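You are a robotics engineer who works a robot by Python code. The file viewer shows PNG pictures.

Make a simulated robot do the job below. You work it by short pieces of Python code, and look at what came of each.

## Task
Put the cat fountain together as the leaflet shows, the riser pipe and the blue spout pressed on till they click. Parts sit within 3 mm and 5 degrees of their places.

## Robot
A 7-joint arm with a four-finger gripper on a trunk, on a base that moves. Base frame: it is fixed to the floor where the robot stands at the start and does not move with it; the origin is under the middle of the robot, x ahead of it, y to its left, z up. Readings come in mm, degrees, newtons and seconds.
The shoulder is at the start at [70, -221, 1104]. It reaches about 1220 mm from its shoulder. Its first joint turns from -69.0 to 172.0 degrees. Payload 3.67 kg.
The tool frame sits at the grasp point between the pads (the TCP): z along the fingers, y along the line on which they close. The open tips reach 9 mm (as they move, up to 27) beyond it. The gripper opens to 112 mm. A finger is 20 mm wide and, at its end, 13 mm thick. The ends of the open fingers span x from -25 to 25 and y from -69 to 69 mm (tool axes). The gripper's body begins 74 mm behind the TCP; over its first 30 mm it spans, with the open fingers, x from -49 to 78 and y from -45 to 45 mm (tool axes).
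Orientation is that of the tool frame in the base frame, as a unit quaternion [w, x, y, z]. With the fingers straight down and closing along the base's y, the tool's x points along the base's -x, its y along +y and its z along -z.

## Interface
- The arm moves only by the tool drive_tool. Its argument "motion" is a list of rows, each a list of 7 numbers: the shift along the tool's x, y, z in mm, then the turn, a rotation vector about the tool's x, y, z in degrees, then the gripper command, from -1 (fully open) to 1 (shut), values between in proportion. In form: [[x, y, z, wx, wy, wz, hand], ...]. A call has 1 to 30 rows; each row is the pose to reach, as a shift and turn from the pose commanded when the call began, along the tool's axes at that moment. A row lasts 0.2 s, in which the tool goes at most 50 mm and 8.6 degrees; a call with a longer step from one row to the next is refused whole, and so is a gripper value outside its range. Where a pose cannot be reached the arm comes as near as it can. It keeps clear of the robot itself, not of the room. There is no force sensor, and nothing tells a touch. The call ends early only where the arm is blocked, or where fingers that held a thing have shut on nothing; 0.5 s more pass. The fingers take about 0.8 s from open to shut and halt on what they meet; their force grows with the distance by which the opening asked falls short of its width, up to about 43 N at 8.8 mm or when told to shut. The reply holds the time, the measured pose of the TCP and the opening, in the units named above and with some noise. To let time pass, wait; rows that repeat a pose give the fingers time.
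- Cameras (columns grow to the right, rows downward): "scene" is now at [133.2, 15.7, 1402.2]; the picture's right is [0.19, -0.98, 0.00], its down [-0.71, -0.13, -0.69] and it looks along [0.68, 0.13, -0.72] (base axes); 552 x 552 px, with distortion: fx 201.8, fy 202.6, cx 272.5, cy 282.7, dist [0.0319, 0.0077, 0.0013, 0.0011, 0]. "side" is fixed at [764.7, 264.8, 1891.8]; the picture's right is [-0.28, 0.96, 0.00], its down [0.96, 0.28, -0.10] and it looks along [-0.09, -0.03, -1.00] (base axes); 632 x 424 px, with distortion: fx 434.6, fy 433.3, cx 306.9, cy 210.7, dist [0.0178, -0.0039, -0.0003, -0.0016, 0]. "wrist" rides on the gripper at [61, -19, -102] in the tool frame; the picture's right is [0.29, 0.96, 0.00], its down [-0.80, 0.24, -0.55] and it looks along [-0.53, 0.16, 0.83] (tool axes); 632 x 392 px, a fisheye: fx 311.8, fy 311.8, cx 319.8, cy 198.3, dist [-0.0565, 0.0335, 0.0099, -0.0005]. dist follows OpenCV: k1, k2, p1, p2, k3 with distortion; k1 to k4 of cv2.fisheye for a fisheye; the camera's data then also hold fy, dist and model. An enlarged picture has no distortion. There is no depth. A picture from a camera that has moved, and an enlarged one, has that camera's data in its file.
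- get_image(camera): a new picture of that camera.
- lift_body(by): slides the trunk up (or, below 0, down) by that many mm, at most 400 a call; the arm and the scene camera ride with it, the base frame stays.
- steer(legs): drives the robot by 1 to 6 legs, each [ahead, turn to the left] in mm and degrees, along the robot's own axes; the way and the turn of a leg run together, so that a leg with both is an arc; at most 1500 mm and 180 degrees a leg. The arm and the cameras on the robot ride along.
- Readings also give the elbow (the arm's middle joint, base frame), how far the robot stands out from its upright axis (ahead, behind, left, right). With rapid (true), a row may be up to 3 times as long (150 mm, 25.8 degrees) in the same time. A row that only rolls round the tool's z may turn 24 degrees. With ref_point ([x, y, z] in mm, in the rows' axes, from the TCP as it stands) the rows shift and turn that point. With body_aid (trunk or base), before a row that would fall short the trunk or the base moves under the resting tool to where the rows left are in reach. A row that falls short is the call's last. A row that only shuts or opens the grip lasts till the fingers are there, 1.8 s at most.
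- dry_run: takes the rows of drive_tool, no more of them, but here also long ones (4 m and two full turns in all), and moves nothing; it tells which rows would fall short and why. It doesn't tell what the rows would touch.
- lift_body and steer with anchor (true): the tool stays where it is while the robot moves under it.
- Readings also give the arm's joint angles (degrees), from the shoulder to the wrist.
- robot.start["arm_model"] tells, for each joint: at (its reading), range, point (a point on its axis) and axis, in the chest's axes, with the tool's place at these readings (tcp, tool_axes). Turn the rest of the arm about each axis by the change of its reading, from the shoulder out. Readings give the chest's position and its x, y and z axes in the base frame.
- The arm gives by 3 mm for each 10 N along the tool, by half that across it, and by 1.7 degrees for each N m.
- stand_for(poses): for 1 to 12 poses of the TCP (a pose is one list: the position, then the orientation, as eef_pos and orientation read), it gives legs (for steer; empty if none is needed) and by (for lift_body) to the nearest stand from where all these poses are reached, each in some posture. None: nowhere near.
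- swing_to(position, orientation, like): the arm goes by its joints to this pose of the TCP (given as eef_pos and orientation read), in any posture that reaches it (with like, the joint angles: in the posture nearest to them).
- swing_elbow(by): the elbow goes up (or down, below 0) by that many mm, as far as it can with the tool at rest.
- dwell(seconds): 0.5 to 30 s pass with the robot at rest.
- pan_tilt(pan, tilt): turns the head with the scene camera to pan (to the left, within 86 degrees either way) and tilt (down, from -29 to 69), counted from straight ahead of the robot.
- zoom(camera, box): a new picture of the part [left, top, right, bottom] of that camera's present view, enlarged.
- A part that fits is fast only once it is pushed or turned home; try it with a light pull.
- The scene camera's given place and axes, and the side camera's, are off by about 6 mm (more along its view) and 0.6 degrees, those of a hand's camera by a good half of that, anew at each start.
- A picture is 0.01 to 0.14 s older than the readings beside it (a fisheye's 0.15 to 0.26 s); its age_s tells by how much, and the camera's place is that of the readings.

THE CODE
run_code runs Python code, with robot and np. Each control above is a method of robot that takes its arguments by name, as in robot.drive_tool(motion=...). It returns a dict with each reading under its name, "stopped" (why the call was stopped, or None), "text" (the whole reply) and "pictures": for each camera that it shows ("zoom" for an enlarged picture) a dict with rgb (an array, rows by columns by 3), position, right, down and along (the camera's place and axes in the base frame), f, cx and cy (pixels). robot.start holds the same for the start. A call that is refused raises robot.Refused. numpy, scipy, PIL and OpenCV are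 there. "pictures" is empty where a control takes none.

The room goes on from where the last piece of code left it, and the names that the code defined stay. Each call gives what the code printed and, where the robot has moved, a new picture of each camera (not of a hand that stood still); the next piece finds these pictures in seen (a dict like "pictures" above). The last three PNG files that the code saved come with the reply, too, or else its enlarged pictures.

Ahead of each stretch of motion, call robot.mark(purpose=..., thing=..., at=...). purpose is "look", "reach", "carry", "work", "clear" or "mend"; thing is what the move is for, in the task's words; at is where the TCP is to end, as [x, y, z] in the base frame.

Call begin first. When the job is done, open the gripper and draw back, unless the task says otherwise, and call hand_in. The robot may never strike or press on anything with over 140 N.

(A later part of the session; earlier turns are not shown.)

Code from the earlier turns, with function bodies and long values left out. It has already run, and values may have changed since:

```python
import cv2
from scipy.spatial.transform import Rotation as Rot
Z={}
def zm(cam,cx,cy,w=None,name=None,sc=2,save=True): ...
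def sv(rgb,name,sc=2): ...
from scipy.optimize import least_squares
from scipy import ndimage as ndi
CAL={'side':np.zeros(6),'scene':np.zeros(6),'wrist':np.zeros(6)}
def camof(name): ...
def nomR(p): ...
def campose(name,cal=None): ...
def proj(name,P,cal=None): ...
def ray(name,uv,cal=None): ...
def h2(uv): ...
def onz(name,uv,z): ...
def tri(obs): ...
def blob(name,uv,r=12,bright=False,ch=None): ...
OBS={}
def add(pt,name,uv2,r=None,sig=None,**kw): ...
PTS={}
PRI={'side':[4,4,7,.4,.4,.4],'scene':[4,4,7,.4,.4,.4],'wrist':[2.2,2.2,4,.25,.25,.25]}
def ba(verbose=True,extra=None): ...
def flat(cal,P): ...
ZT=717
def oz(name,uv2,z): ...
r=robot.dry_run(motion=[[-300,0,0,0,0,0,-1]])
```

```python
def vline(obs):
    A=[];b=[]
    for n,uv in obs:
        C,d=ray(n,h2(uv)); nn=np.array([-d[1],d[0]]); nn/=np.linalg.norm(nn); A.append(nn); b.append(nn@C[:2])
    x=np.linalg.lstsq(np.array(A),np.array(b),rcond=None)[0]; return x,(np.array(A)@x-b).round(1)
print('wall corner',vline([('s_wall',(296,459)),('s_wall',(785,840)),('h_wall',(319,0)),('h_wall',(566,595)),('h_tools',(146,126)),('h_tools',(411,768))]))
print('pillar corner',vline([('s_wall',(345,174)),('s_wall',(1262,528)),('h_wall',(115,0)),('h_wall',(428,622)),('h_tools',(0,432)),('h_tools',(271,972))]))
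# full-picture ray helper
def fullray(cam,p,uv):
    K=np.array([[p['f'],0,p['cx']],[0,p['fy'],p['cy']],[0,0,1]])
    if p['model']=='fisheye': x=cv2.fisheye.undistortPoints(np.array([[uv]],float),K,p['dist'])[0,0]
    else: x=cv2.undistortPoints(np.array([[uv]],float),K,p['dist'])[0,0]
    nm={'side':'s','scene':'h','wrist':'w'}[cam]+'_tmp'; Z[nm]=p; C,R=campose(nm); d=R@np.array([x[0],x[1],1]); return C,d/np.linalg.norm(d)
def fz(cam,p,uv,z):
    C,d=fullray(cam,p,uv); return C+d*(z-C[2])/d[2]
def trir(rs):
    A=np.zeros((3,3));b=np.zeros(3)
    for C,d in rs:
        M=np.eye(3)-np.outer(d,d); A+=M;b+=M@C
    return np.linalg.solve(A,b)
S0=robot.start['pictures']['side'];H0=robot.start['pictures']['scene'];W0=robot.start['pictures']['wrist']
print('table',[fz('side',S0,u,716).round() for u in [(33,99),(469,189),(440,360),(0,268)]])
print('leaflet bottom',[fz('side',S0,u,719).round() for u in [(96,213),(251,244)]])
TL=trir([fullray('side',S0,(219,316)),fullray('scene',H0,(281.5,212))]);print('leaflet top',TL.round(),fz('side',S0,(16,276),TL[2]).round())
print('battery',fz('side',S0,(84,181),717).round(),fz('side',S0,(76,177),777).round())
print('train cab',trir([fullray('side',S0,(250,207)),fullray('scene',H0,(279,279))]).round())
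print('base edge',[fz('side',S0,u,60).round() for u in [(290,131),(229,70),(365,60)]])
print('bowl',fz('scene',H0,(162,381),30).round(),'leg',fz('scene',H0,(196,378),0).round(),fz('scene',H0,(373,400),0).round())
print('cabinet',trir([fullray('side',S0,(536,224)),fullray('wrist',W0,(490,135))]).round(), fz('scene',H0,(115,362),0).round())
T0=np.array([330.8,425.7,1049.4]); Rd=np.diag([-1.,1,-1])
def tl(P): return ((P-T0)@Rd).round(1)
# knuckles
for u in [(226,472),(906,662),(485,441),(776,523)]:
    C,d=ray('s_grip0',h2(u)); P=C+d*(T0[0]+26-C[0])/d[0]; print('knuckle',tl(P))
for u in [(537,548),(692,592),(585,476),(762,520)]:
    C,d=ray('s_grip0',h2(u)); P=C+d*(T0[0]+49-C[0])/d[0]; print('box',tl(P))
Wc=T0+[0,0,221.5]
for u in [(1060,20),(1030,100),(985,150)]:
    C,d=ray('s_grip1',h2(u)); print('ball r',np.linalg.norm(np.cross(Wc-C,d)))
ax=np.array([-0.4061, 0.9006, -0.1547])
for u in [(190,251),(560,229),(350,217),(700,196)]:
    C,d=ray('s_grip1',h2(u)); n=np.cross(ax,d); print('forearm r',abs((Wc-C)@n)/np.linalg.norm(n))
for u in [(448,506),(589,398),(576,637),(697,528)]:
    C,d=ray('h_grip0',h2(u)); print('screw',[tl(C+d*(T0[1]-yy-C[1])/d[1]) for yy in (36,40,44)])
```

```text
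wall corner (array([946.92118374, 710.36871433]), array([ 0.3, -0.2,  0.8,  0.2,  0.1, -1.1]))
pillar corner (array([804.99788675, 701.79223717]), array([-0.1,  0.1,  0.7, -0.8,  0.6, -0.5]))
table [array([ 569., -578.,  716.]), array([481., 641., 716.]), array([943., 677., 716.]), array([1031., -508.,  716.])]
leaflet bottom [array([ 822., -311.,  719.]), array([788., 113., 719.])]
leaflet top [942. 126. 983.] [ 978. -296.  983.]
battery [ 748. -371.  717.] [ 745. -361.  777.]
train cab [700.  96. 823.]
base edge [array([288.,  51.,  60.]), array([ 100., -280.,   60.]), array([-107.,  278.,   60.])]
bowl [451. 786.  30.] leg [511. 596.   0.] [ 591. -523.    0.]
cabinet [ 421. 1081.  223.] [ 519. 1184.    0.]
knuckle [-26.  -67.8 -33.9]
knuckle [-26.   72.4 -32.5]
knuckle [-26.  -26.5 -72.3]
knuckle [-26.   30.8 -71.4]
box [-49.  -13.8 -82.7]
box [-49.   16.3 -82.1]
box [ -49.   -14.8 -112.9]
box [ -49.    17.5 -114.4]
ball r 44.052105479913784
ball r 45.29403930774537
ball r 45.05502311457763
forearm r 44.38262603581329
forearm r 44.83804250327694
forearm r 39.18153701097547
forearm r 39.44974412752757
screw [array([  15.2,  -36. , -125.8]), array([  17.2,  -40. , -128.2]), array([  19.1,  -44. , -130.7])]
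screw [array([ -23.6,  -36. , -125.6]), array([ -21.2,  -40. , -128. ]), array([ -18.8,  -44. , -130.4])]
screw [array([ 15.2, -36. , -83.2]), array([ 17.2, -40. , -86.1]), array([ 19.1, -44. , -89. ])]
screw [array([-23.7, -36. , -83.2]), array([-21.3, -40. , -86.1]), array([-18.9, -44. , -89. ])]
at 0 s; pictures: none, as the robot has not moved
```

```python
AM=robot.start['arm_model']; print(robot.start['orientation'],robot.start['eef_pos'])
Q0=np.array(AM['at']);AP=np.array(AM['point']);AX=np.array(AM['axis']);AX/=np.linalg.norm(AX,axis=1)[:,None];RG=np.array(AM['range'])
def fk(q):
    R=np.eye(3);t=np.zeros(3);pts=[]
    for i in range(7):
        pts.append(R@AP[i]+t)
        Ri=Rot.from_rotvec(AX[i]*np.radians(q[i]-Q0[i])).as_matrix()
        t=R@(AP[i]-Ri@AP[i])+t; R=R@Ri
    return R@np.array(AM['tcp'])+t, R@np.array(AM['tool_axes']).T, np.array(pts)
def Rz(a): return Rot.from_euler('z',a,degrees=True).as_matrix()
def Ryaw(yaw): return Rz(yaw-180)@Rd   # yaw = heading of tool x
def ik(P,R,base,q0):
    Rb=Rz(base[3]); Pl=Rb.T@(np.array(P)-base[:3]); Rl=Rb.T@R
    def f(q):
        p,r,_=fk(q); return np.r_[p-Pl,Rot.from_matrix(r@Rl.T).as_rotvec()*500,(q-q0)*0.01,((q-RG.mean(1))/(RG[:,1]-RG[:,0])*2)**3*0.6]
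    s=least_squares(f,np.clip(q0,RG[:,0]+.1,RG[:,1]-.1),bounds=(RG[:,0],RG[:,1])); p,r,pts=fk(s.x)
    return s.x,np.linalg.norm(p-Pl),Rb@pts[3]+base[:3]
tg=[('start',[331,425,1049],180),('hov',[880,500,1000],74),('sponge',[901,526,753],74),('basin',[830,300,760],91),('pump',[875,-369,753],-53),('basin',[830,300,760],91),('riser',[579,551,800],91),('tray',[696,-233,760],-7),('trayup',[696,-233,900],-7),('f2up',[690,-110,900],0)]
for base in ([108,45,1104,45],[72,30,1154,45],[108,45,1204,45]):
    base=np.array(base,float); q=Q0.copy(); print(base)
    for n,P,y in tg:
        q,e,el=ik(P,Ryaw(y),base,q); print('  ',n,q.round(),round(e,1),el.round())
```

```text
[0.0, 0.0, 1.0, 0.0] [331.3, 424.4, 1048.5]
[ 108.   45. 1104.   45.]
   start [123.  19.  83. 127. 118.  76. -33.] 0.0 [ 709.  145. 1373.]
   hov [117.  35.  60.  81. 114.  81.  10.] 0.0 [ 794.   31. 1286.]
   sponge [ 99.  31.  58.  74. 106.  66.   9.] 0.0 [ 809.   91. 1160.]
   basin [108.  56.  52. 109.  93.  65.   3.] 0.0 [ 824. -137. 1183.]
   pump [ 91. 124.  75. 107.  85.  76.  82.] 0.0 [ 451. -565. 1090.]
   basin [ 92.  60.  74. 109.  86.  76.   3.] 0.0 [ 825. -166. 1102.]
   riser [ 95.  26.  75. 104.  91.  77.  31.] 0.0 [ 795.  136. 1133.]
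   tray [ 78. 129.  77. 137.  78.  69.  61.] 0.0 [ 404. -573. 1158.]
   trayup [ 77. 134.  98. 139.  95.  82.  57.] 0.0 [ 363. -575. 1184.]
   f2up [ 74. 120. 103. 144.  94.  83.  70.] 0.8 [ 494. -546. 1174.]
[  72.   30. 1154.   45.]
   start [119.  20.  78. 126. 112.  74. -35.] 0.0 [ 692.  131. 1393.]
   hov [112.  33.  60.  75. 112.  79.   6.] 0.0 [ 763.   40. 1303.]
   sponge [ 94.  28.  59.  64. 107.  65.   3.] 0.0 [ 766.  105. 1165.]
   basin [102.  53.  53. 101.  92.  62.  -1.] 0.0 [ 795. -125. 1205.]
   pump [ 90. 118.  69. 102.  86.  70.  83.] 0.0 [ 467. -563. 1140.]
   basin [ 90.  57.  70. 101.  86.  71.  -1.] 0.0 [ 794. -152. 1142.]
   riser [92. 26. 72. 98. 89. 73. 26.] 0.0 [ 758.  126. 1161.]
   tray [ 78. 122.  72. 132.  75.  65.  64.] 0.0 [ 430. -574. 1193.]
   trayup [ 77. 128.  91. 136.  89.  78.  60.] 0.0 [ 382. -584. 1220.]
   f2up [ 77. 114.  94. 140.  88.  81.  71.] 0.0 [ 501. -546. 1197.]
[ 108.   45. 1204.   45.]
   start [117.  16.  76. 130. 107.  70. -28.] 0.0 [ 716.  183. 1428.]
   hov [110.  35.  59.  83. 109.  74.  11.] 0.0 [ 807.   39. 1341.]
   sponge [ 92.  29.  57.  70. 104.  61.   8.] 0.0 [ 806.  111. 1199.]
   basin [100.  53.  50. 105.  88.  58.   4.] 0.0 [ 832. -107. 1239.]
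   pump [ 87. 119.  65. 103.  85.  62.  83.] 0.0 [ 492. -552. 1200.]
   basin [ 89.  57.  66. 105.  82.  66.   4.] 0.0 [ 829. -138. 1182.]
   riser [ 90.  25.  70. 101.  86.  70.  31.] 0.0 [ 789.  151. 1188.]
   tray [ 74. 122.  65. 132.  69.  57.  67.] 0.0 [ 470. -557. 1256.]
   trayup [ 71. 131.  85. 138.  84.  69.  60.] 0.0 [ 400. -567. 1300.]
   f2up [ 72. 116.  89. 143.  81.  73.  73.] 0.0 [ 520. -537. 1265.]
at 0 s; pictures: none, as the robot has not moved
```

```python
zm('side',90,130,200,'s_right')
zm('scene',452,250,200,'h_right')
zm('wrist',70,90,140,'w0_right')
```

```text
at 0 s; pictures: s_right.png, h_right.png, w0_right.png
```

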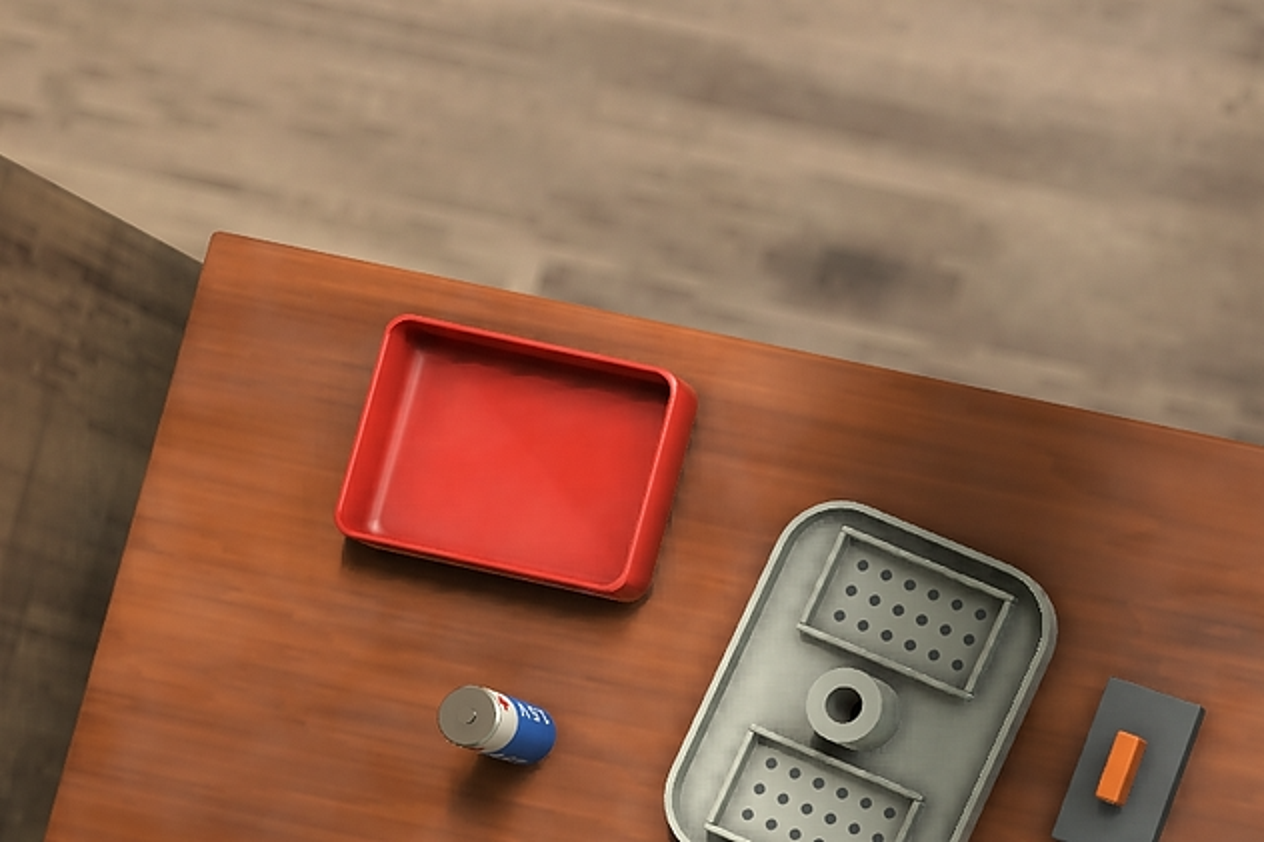

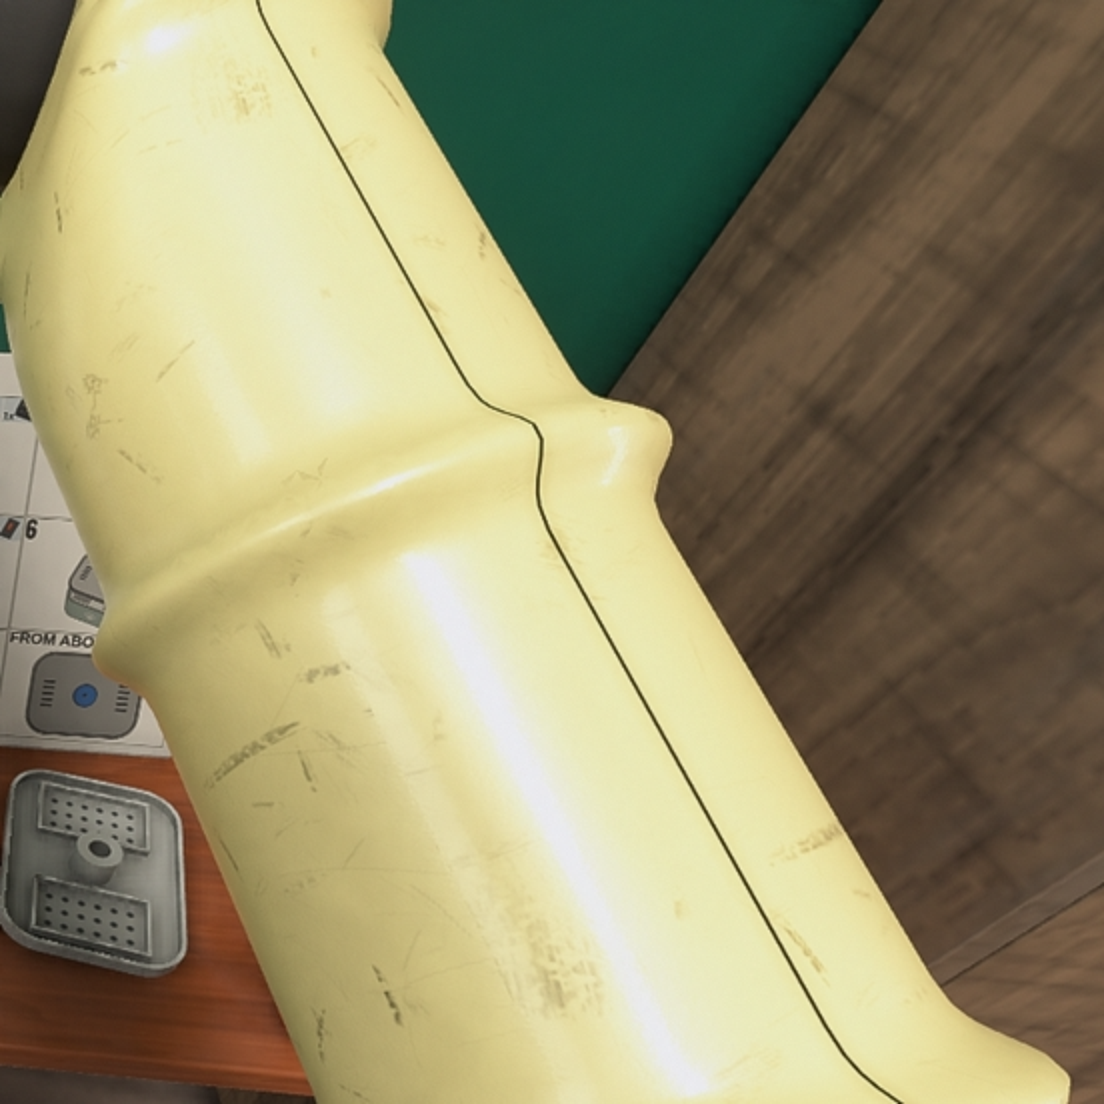

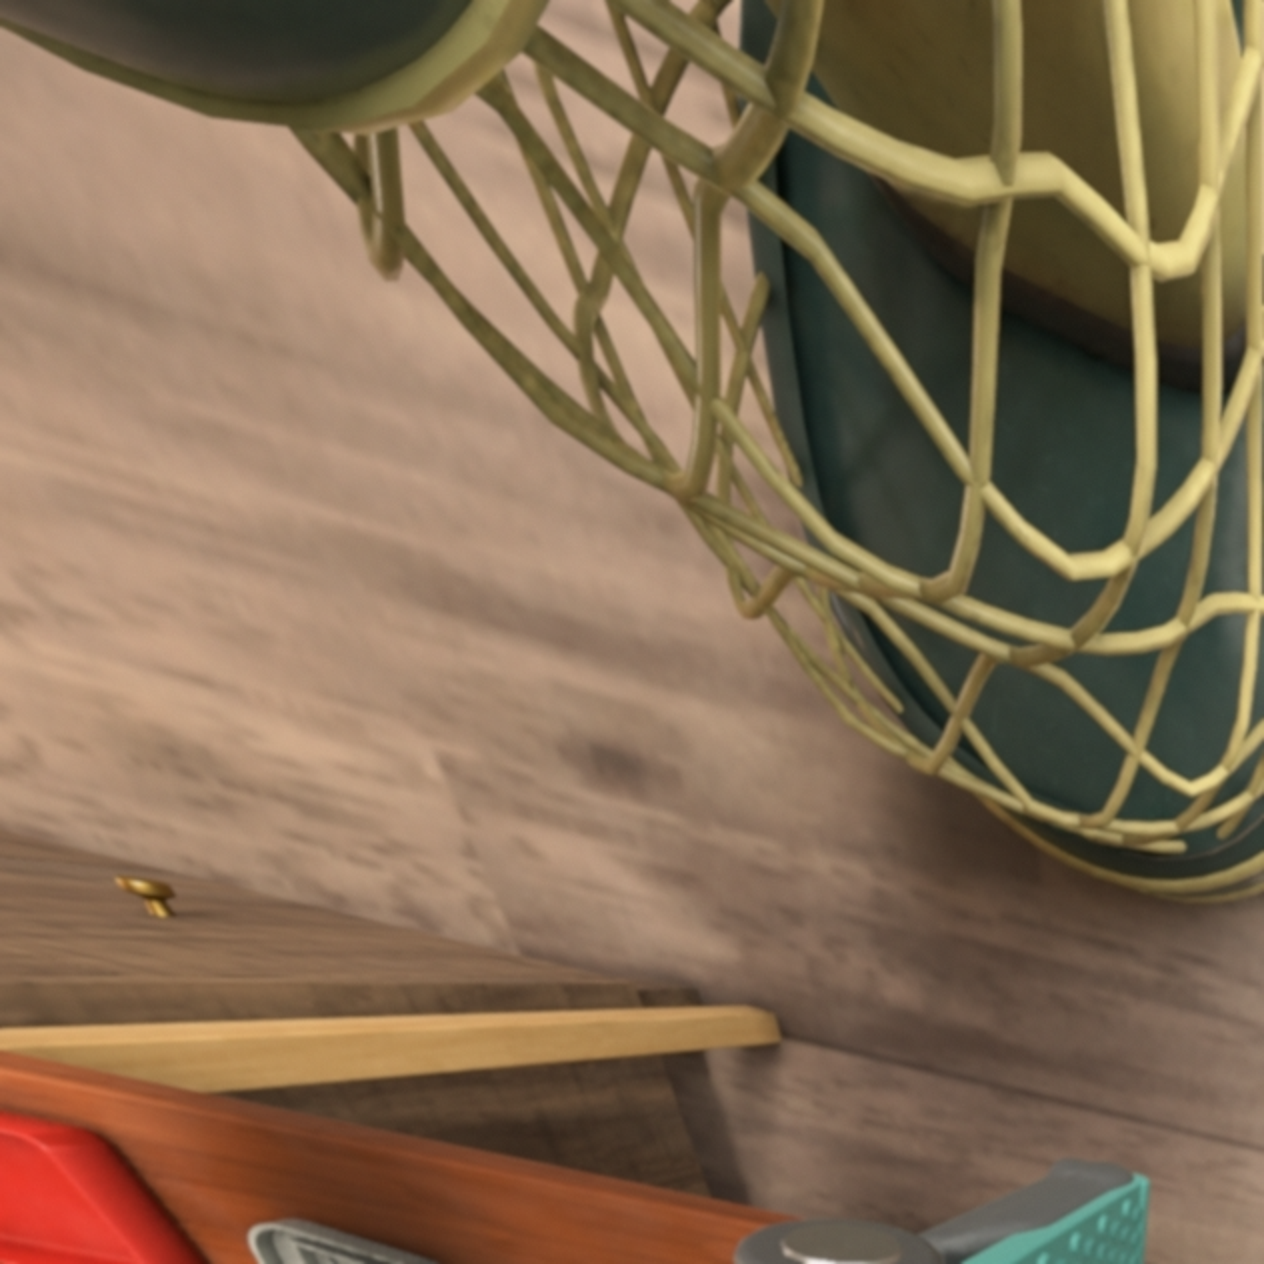

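```python
print('cupboard foot',oz('w0_right',(697,991),0).round(),oz('w0_right',(748,1205),0).round())
print(vline([('h_right',(930,970)),('h_right',(1104,855)),('w0_right',(0,983)),('w0_right',(630,983))]))
ST=dict(robot.start); LOG=[]
def q2R(q): return Rot.from_quat([q[1],q[2],q[3],q[0]]).as_matrix()
CMD={'P':T0.copy(),'R':Rd.copy(),'g':-1.0}
def gw(w): return float(np.clip(1-2*w/112,-1,1))
def show(r):
    ST.update({k:v for k,v in r.items() if k!='pictures'})
    R=q2R(r['orientation'])
    print('stopped',r['stopped'],'| t',r['clock'],'pos',r['eef_pos'],'yaw %.2f'%np.degrees(np.arctan2(R[1,0],R[0,0])),'z',R[:,2].round(4),'w',r['gripper_width'],'| q',r['joint angles'],'elbow',r['elbow'],'chest',r['chest position'])
    if 'wrist' in r['pictures']: LOG.append((np.array(r['eef_pos']),R,r['pictures']['wrist']['position'],nomR(r['pictures']['wrist'])))
    extra=[l for l in r['text'].split('\n') if l.split(':')[0] not in robot.start]
    if extra: print(extra)
def plan(wps,v=42,w=7.5,blend=40,ease=(2,3),vg=0.45):
    """wps: list of (x,y,z,yaw,grip) incl. start; rounded corners, eased rows"""
    W=np.array(wps,float); sc=np.array([1,1,1,v/w,v/vg])
    ln=lambda d: np.max([np.linalg.norm(d[...,:3],axis=-1),abs(d[...,3])*sc[3],abs(d[...,4])*sc[4]],axis=0)
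    bl=[blend]*len(W) if np.isscalar(blend) else [0]+list(blend)
    pts=[W[0]]
    for i in range(1,len(W)-1):
        a,b,c=W[i-1:i+2]; la,lc=ln(b-a),ln(c-b); d1=min(bl[i],la*(.5 if i>1 else .9)); d2=min(bl[i],lc*(.5 if i<len(W)-2 else .9))
        p0=b+(a-b)*d1/la; p2=b+(c-b)*d2/lc
        for t in np.linspace(0,1,15): pts.append((1-t)**2*p0+2*t*(1-t)*b+t*t*p2)
    pts.append(W[-1]); pts=np.array(pts); s=np.r_[0,np.cumsum(ln(np.diff(pts,axis=0))+1e-9)]
    for n in range(1,200):
        k=np.arange(n); sp=np.minimum(1,np.minimum((k+1)/(ease[0]+1),(n-k)/(ease[1]+1)))
        if sp.sum()*v>=s[-1]: break
    u=np.cumsum(sp)/sp.sum()*s[-1]
    return np.stack([np.interp(u,s,pts[:,j]) for j in range(5)],1)
CMD['yaw']=180.;CMD['tilt']=np.zeros(3)
def Rof(yaw,tilt): return Rot.from_rotvec(np.radians(tilt)).as_matrix()@Ryaw(yaw)
def torows(path,tilts):
    rows=[]
    for p,t in zip(path,tilts):
        d=CMD['R'].T@(p[:3]-CMD['P']); rv=np.degrees(Rot.from_matrix(CMD['R'].T@Rof(p[3],t)).as_rotvec())
        rows.append([float(x) for x in np.r_[d,rv,np.clip(p[4],-1,1)]])
    return rows
def cur(): return (*CMD['P'],CMD['yaw'],CMD['g'])
def run(path,dry=False,tilt=None):
    path=np.array(path,float); assert len(path)<=30,len(path)
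    t1=CMD['tilt'] if tilt is None else np.array(tilt,float)
    tilts=[CMD['tilt']+(t1-CMD['tilt'])*(i+1)/len(path) for i in range(len(path))]
    rows=torows(path,tilts)
    d=robot.dry_run(motion=rows)['text']
    if dry or d!='every row is in reach':
        print(len(rows),'rows:',d); return None
    r=robot.drive_tool(motion=rows); p=path[-1]
    CMD.update(P=p[:3].copy(),yaw=p[3],g=p[4],tilt=t1,R=Rof(p[3],t1)); show(r); return r
def go(*wps,dry=False,tilt=None,**kw): return run(plan([cur()]+list(wps),**kw),dry,tilt)
for base in ([72,30,1104,45],[90,37,1104,45],[100,58,1104,60],[130,74,1104,60]):
    base=np.array(base,float); q=Q0.copy(); print(base)
    for n,P,y in tg:
        q,e,el=ik(P,Ryaw(y),base,q); print('  ',n,q.round(),round(e,1),el.round())
```

```text
cupboard foot [ 590. -611.    0.] [ 912. -615.    0.]
(array([ 580.59224869, -611.40693296]), array([ 0.4, -0.4, -0.6,  0.6]))
[  72.   30. 1104.   45.]
   start [122.  21.  82. 124. 117.  77. -37.] 0.0 [ 687.  115. 1364.]
   hov [114.  33.  61.  74. 114.  82.   5.] 0.0 [ 757.   38. 1276.]
   sponge [ 97.  29.  59.  66. 108.  68.   3.] 0.0 [ 768.   96. 1145.]
   basin [107.  54.  53. 103.  95.  66.  -1.] 0.0 [ 791. -138. 1176.]
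   pump [ 92. 120.  74. 104.  86.  77.  83.] 0.0 [ 451. -569. 1084.]
   basin [ 92.  58.  74. 103.  87.  76.  -1.] 0.0 [ 792. -164. 1103.]
   riser [ 95.  27.  75. 100.  92.  76.  26.] 0.0 [ 760.  119. 1134.]
   tray [ 81. 125.  77. 134.  79.  72.  62.] 0.0 [ 404. -582. 1140.]
   trayup [ 79. 129.  97. 136.  94.  85.  59.] 0.0 [ 372. -586. 1164.]
   f2up [ 78. 115. 101. 140.  93.  87.  70.] 0.0 [ 495. -549. 1148.]
[  90.   37. 1104.   45.]
   start [122.  20.  82. 126. 118.  76. -35.] 0.0 [ 698.  130. 1368.]
   hov [116.  34.  60.  78. 114.  81.   7.] 0.0 [ 775.   34. 1281.]
   sponge [ 98.  30.  58.  70. 107.  67.   6.] 0.0 [ 789.   93. 1152.]
   basin [108.  55.  52. 106.  94.  65.   1.] 0.0 [ 807. -138. 1180.]
   pump [ 92. 122.  75. 105.  85.  77.  83.] 0.0 [ 451. -568. 1087.]
   basin [ 92.  59.  74. 106.  87.  76.   1.] 0.0 [ 809. -165. 1102.]
   riser [ 95.  27.  75. 102.  91.  76.  29.] 0.0 [ 778.  127. 1133.]
   tray [ 79. 127.  77. 135.  79.  71.  61.] 0.0 [ 405. -578. 1148.]
   trayup [ 78. 132.  98. 137.  94.  83.  58.] 0.0 [ 369. -582. 1174.]
   f2up [ 77. 117. 102. 142.  94.  86.  70.] 0.0 [ 496. -549. 1157.]
[ 100.   58. 1104.   60.]
   start [126.  35.  79. 135. 118.  77. -26.] 0.0 [ 743.  192. 1358.]
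   hov [123.  58.  57.  92. 107.  85.  14.] 0.0 [ 827.   22. 1250.]
   sponge [104.  54.  54.  86. 101.  66.  13.] 0.0 [ 839.   87. 1163.]
   basin [110.  82.  54. 116.  85.  74.   2.] 0.0 [ 820. -162. 1117.]
   pump [ 81. 141.  75. 103.  92.  68.  74.] 0.0 [ 447. -497. 1154.]
   basin [ 89.  84.  77. 116.  83.  77.   2.] 0.0 [ 817. -168. 1094.]
   riser [ 93.  48.  76. 114.  87.  79.  35.] 0.0 [ 828.  150. 1116.]
   tray [ 62. 147.  73. 134.  85.  51.  53.] 0.0 [ 413. -472. 1288.]
   trayup [  5. 147.  87. 133. 164.  15. -10.] 63.3 [ 579. -183. 1519.]
   f2up [ 58. 147.  99. 144.  99.  64.  57.] 0.0 [ 423. -452. 1330.]
[ 130.   74. 1104.   60.]
   start [126.  32.  81. 137. 119.  76. -21.] 0.0 [ 757.  225. 1371.]
   hov [124.  60.  57.  97. 106.  86.  18.] 0.0 [ 858.   20. 1247.]
   sponge [105.  56.  53.  91.  99.  66.  17.] 0.0 [ 871.   85. 1166.]
   basin [110.  85.  54. 120.  83.  75.   5.] 0.0 [ 843. -164. 1110.]
   pump [ 78. 144.  74. 106.  93.  65.  73.] 0.0 [ 453. -484. 1176.]
   basin [ 87.  85.  78. 120.  82.  77.   5.] 0.0 [ 841. -168. 1093.]
   riser [ 92.  48.  77. 118.  86.  79.  40.] 0.0 [ 857.  169. 1112.]
   tray [ 51. 147.  71. 136.  85.  39.  52.] 0.0 [ 462. -419. 1359.]
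   trayup [  6. 147.  83. 136. 164.  12. -13.] 69.9 [ 604. -175. 1518.]
   f2up [108. 147.  90. 144.  90. 108.  57.] 17.8 [ 431. -476.  976.]
at 0 s; pictures: none, as the robot has not moved
```

```python
robot.mark(purpose='reach',thing='yellow sponge',at=[331,425,1049])
r=robot.steer(legs=[[105,47]],anchor=True); show(r); print(r['robot x, y, heading'])
r=robot.pan_tilt(pan=-45,tilt=46.2); show(r)
```

```text
stopped None | t 7.5 pos [334.9, 422.4, 1048.9] yaw 179.89 z [-0.004  0.002 -1.   ] w 111.9 | q [121.6, 22.0, 83.0, 127.1, 117.1, 77.0, -33.1] elbow [711.6, 138.2, 1358.3] chest [95.3, 39.4, 1104.0]
[96.7, 40.5, 46.5]
stopped None | t 9.1 pos [335.0, 422.5, 1048.9] yaw 179.89 z [-0.004  0.002 -1.   ] w 111.9 | q [121.6, 22.0, 83.0, 127.1, 117.1, 77.0, -33.1] elbow [711.6, 138.2, 1358.3] chest [95.3, 39.5, 1104.0]
at 9 s; pictures: scene, wrist, side
```

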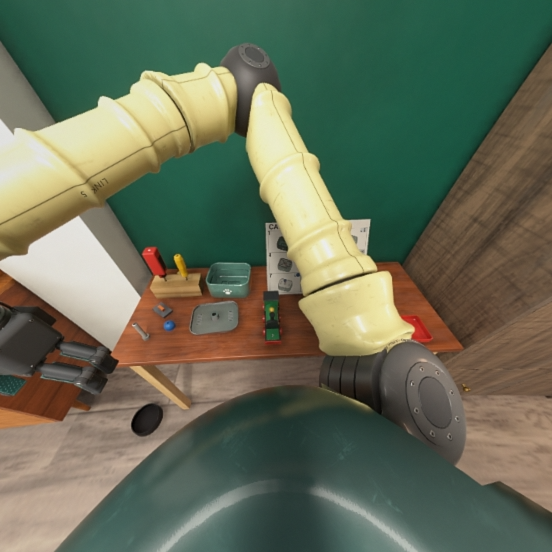

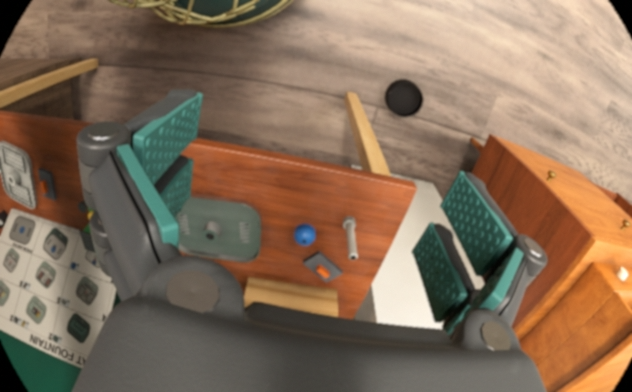

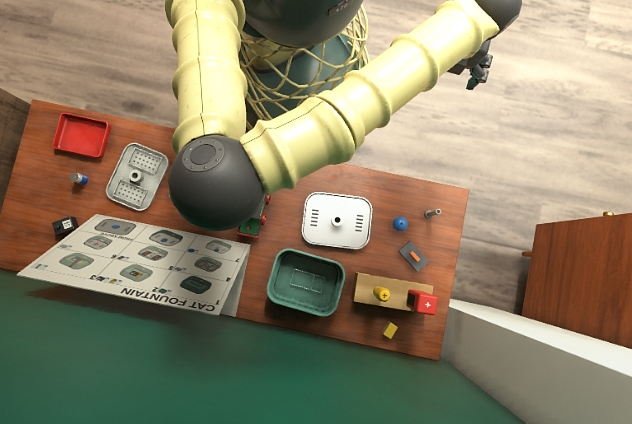

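```python
def fullproj(cam,p,P):
    nm={'side':'s','scene':'h','wrist':'w'}[cam]+'_tmp'; Z[nm]=p; C,R=campose(nm); q=((np.atleast_2d(P)-C)@R)
    K=np.array([[p['f'],0,p['cx']],[0,p['fy'],p['cy']],[0,0,1]])
    if p['model']=='fisheye': uv=cv2.fisheye.projectPoints(q[None].astype(float),np.zeros(3),np.zeros(3),K,p['dist'])[0][0]
    else: uv=cv2.projectPoints(q.astype(float),np.zeros(3),np.zeros(3),K,p['dist'])[0][:,0]
    return uv if np.ndim(P)>1 else uv[0]
def look(name,P,w=None,save=True,sc=2):
    cam=camof(name); p=robot.get_image(camera=cam)['pictures'][cam]; u,v=fullproj(cam,p,np.array(P,float))
    if cam=='wrist':
        w=w or 106; l=min(max(u-w/2,0),632-w); t=min(max(v-w/2,0),392-w)
        Z[name]=robot.zoom(camera=cam,box=[float(l),float(t),float(l+w),float(t+w)])['pictures']['zoom']
        if save: sv(Z[name]['rgb'],name,sc)
        return Z[name]
    return zm(cam,float(u),float(v),w,name,sc,save)
LM={'spout':(3.2,dict(ch=2)),'riser':(4.5,{}),'ycross':(5.5,{}),'rcross':(6,dict(bright=True,ch=1))}
for i in range(5): LM[f'lidL{i}']=(9.2,{});LM[f'lidR{i}']=(9.2,{})
for i in range(8): LM[f't{i}']=(2.6,{})
def auto(name,tol=2.5,only=None):
    p=Z[name]; H,W=p['rgb'].shape[:2]; C,R=campose(name); out={}
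    for k,(rad,kw) in LM.items():
        if only and not any(k.startswith(o) for o in only): continue
        P=PTS[k]
        if ((P-C)@R)[2]<20: continue
        uv=proj(name,P); ring=proj(name,P+rad*np.array([[np.cos(a),np.sin(a),0] for a in np.arange(8)*np.pi/4])); rp=abs(ring-uv).max(); r=int(rp*1.25+4)
        if not(rp<uv[0]<W-rp and rp<uv[1]<H-rp): continue
        best=None
        for du in [(0,0),(1,0),(-1,0),(0,1),(0,-1)]:
            try:
                b=blob(name,uv+np.array(du)*rp/rad*1.2,r,**kw)
                if b is not None: b=blob(name,b,r,**kw)
            except Exception as e: b=None
            if b is not None: best=b;break
        if best is None: continue
        g=p['rgb'].astype(float); g=g.mean(2) if 'ch' not in kw else g[...,kw['ch']]
        if kw.get('bright'): g=255-g
        u,v=int(round(best[0])),int(round(best[1])); s=g[max(v-r,0):v+r,max(u-r,0):u+r]
        if g[v,u]>0.75*np.percentile(s,70): continue
        e=np.linalg.norm(best-uv)*rad/rp
        if e<tol: OBS[k][name]=(best,max(0.3,0.1*rp/rad)); out[k]=round(float(e),2)
    print(name,out)
look('h1_lid',[700,400,730],110,False); auto('h1_lid')
look('w1_a',[610,510,760],None,False); auto('w1_a')
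look('w1_b',[663,317,727],None,False); auto('w1_b')
CMD['P']=np.array([334.9,422.5,1048.9])
robot.mark(purpose='reach',thing='yellow sponge',at=[901,526,753])
r=go((690,470,1030,115,gw(70)))
```

```text
h1_lid {'spout': 0.71, 'ycross': 0.55, 'lidL0': 0.69, 'lidR0': 0.57, 'lidL1': 0.75, 'lidR1': 0.63, 'lidL2': 0.67, 'lidR2': 0.59, 'lidL3': 0.74, 'lidR3': 0.61, 'lidL4': 0.68, 'lidR4': 0.63}
w1_a {'riser': 2.39}
w1_b {}
stopped None | t 12.3 pos [689.5, 467.5, 1026.7] yaw 114.75 z [-0.0066 -0.0029 -1.    ] w 69.6 | q [121.4, 39.1, 65.0, 104.4, 112.6, 80.7, -10.2] elbow [774.9, -2.2, 1310.9] chest [95.5, 39.4, 1104.3]
["joints allow a turn about the tool's z of: [220.0, -160.0]"]
at 12 s; pictures: scene, wrist, side, 033_zoom.png, 035_zoom.png, 037_zoom.png
```

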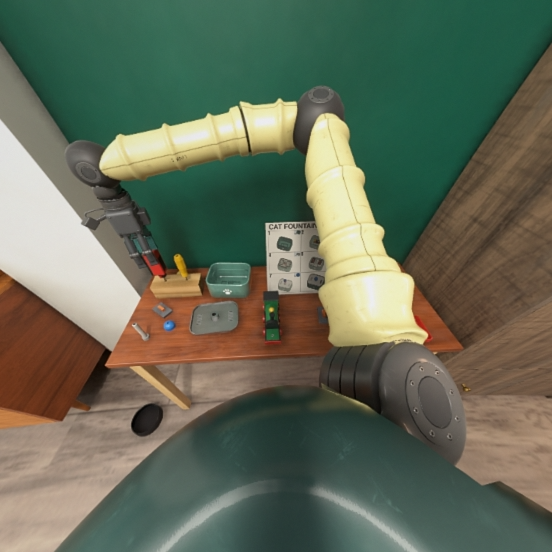

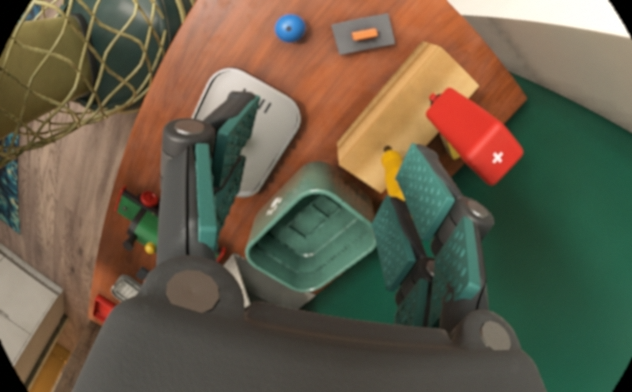

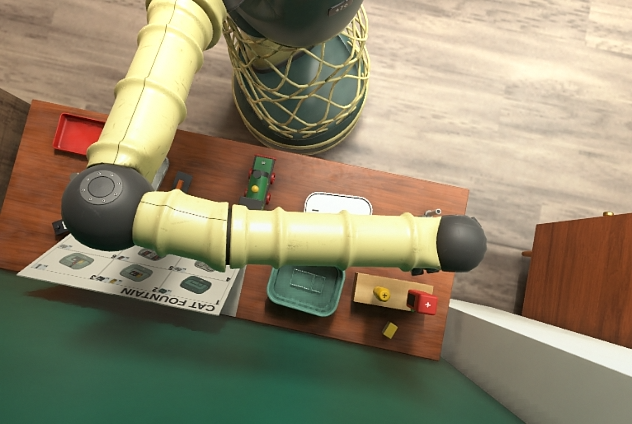

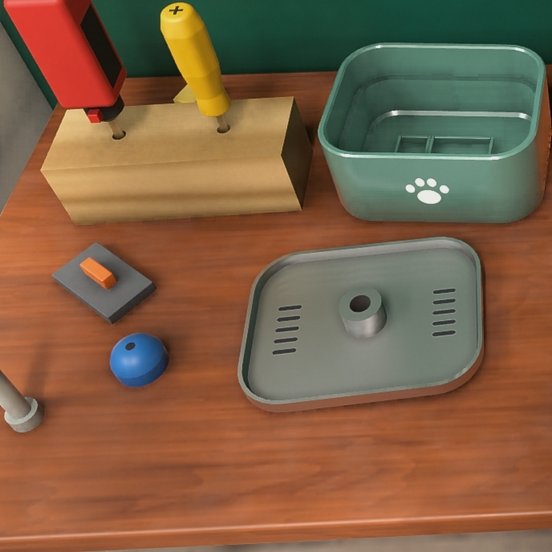

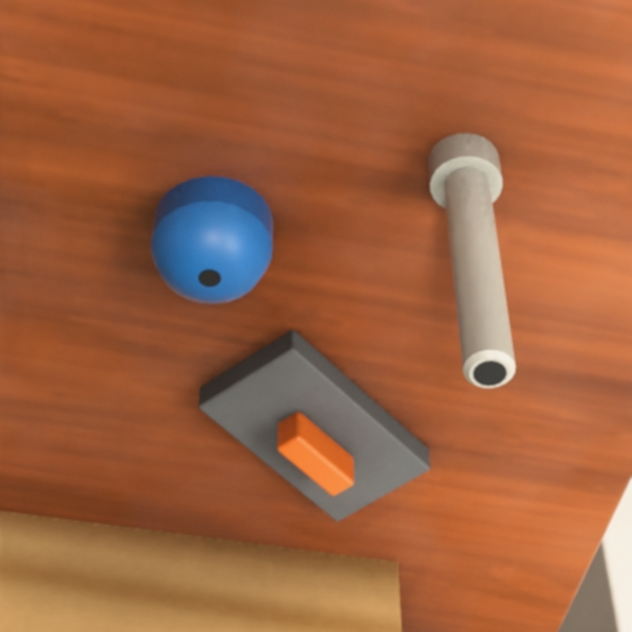

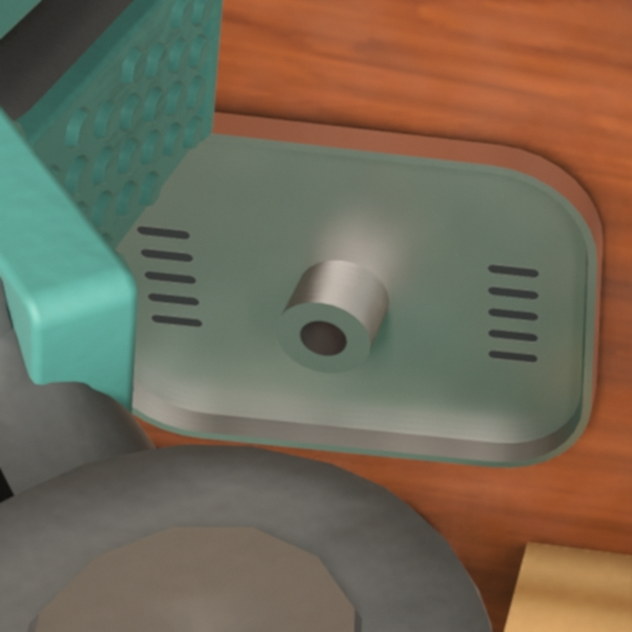

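```python
for n in ['w0_small','w1_a','w1_b']: print(n,Z[n]['position'],Z[n]['right'],Z[n]['along'])
for L in LOG: print(L[0],(L[2]-L[0])@L[1], np.degrees(Rot.from_matrix(L[1].T@L[3]).as_rotvec()))
print((W0['position']-robot.start['eef_pos'])@Rd,np.degrees(Rot.from_matrix(Rd.T@nomR(W0)).as_rotvec()))
look('w2_a',[660,510,735],150); look('w2_b',[830,290,760],160); look('w2_c',[804,543,900],150); look('w2_d',[654,377,727],None,False)
for n in ['w2_a','w2_b','w2_c','w2_d']: print(n,Z[n]['position'],Z[n]['right'],Z[n]['along'])
print(proj('w2_a',PTS['spout'])*2+.5, proj('w2_c',PTS['rcross'])*2+.5)
print(proj('w1_a',PTS['spout']),blob('w1_a',(209,277),18,ch=2),proj('w1_a',PTS['riser']),blob('w1_a',(490,373),22))
```

```text
w0_small [ 269.7  407.  1151.6] [-0.2871  0.9579  0.0023] [ 0.5313  0.1612 -0.8317]
w1_a [ 273.6  404.  1152.3] [-0.283   0.9591  0.002 ] [ 0.5271  0.1572 -0.8352]
w1_b [ 273.6  404.  1152.3] [-0.283   0.9591  0.002 ] [ 0.5271  0.1572 -0.8352]
[  61.6  -17.4 -103.1] [-29.02727976 -21.4343149   71.10329287]
w2_a [ 647.8  516.5 1130.6] [ 0.748   0.6638 -0.004 ] [ 0.3638 -0.4149 -0.834 ]
w2_b [ 647.8  516.5 1130.6] [ 0.748   0.6638 -0.004 ] [ 0.3638 -0.4149 -0.834 ]
w2_c [ 647.8  516.5 1130.6] [ 0.748   0.6638 -0.004 ] [ 0.3638 -0.4149 -0.834 ]
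w2_d [ 647.8  516.5 1130.6] [ 0.748   0.6638 -0.004 ] [ 0.3638 -0.4149 -0.834 ]
[362.67284476 331.32992876] [652.55349665 851.81328089]
[216.07648283 281.76303411] [209.04823428 277.73530362] [496.57983181 377.1316258 ] [489.35563275 372.86447921]
at 12 s; pictures: w2_a.png, w2_b.png, w2_c.png
```

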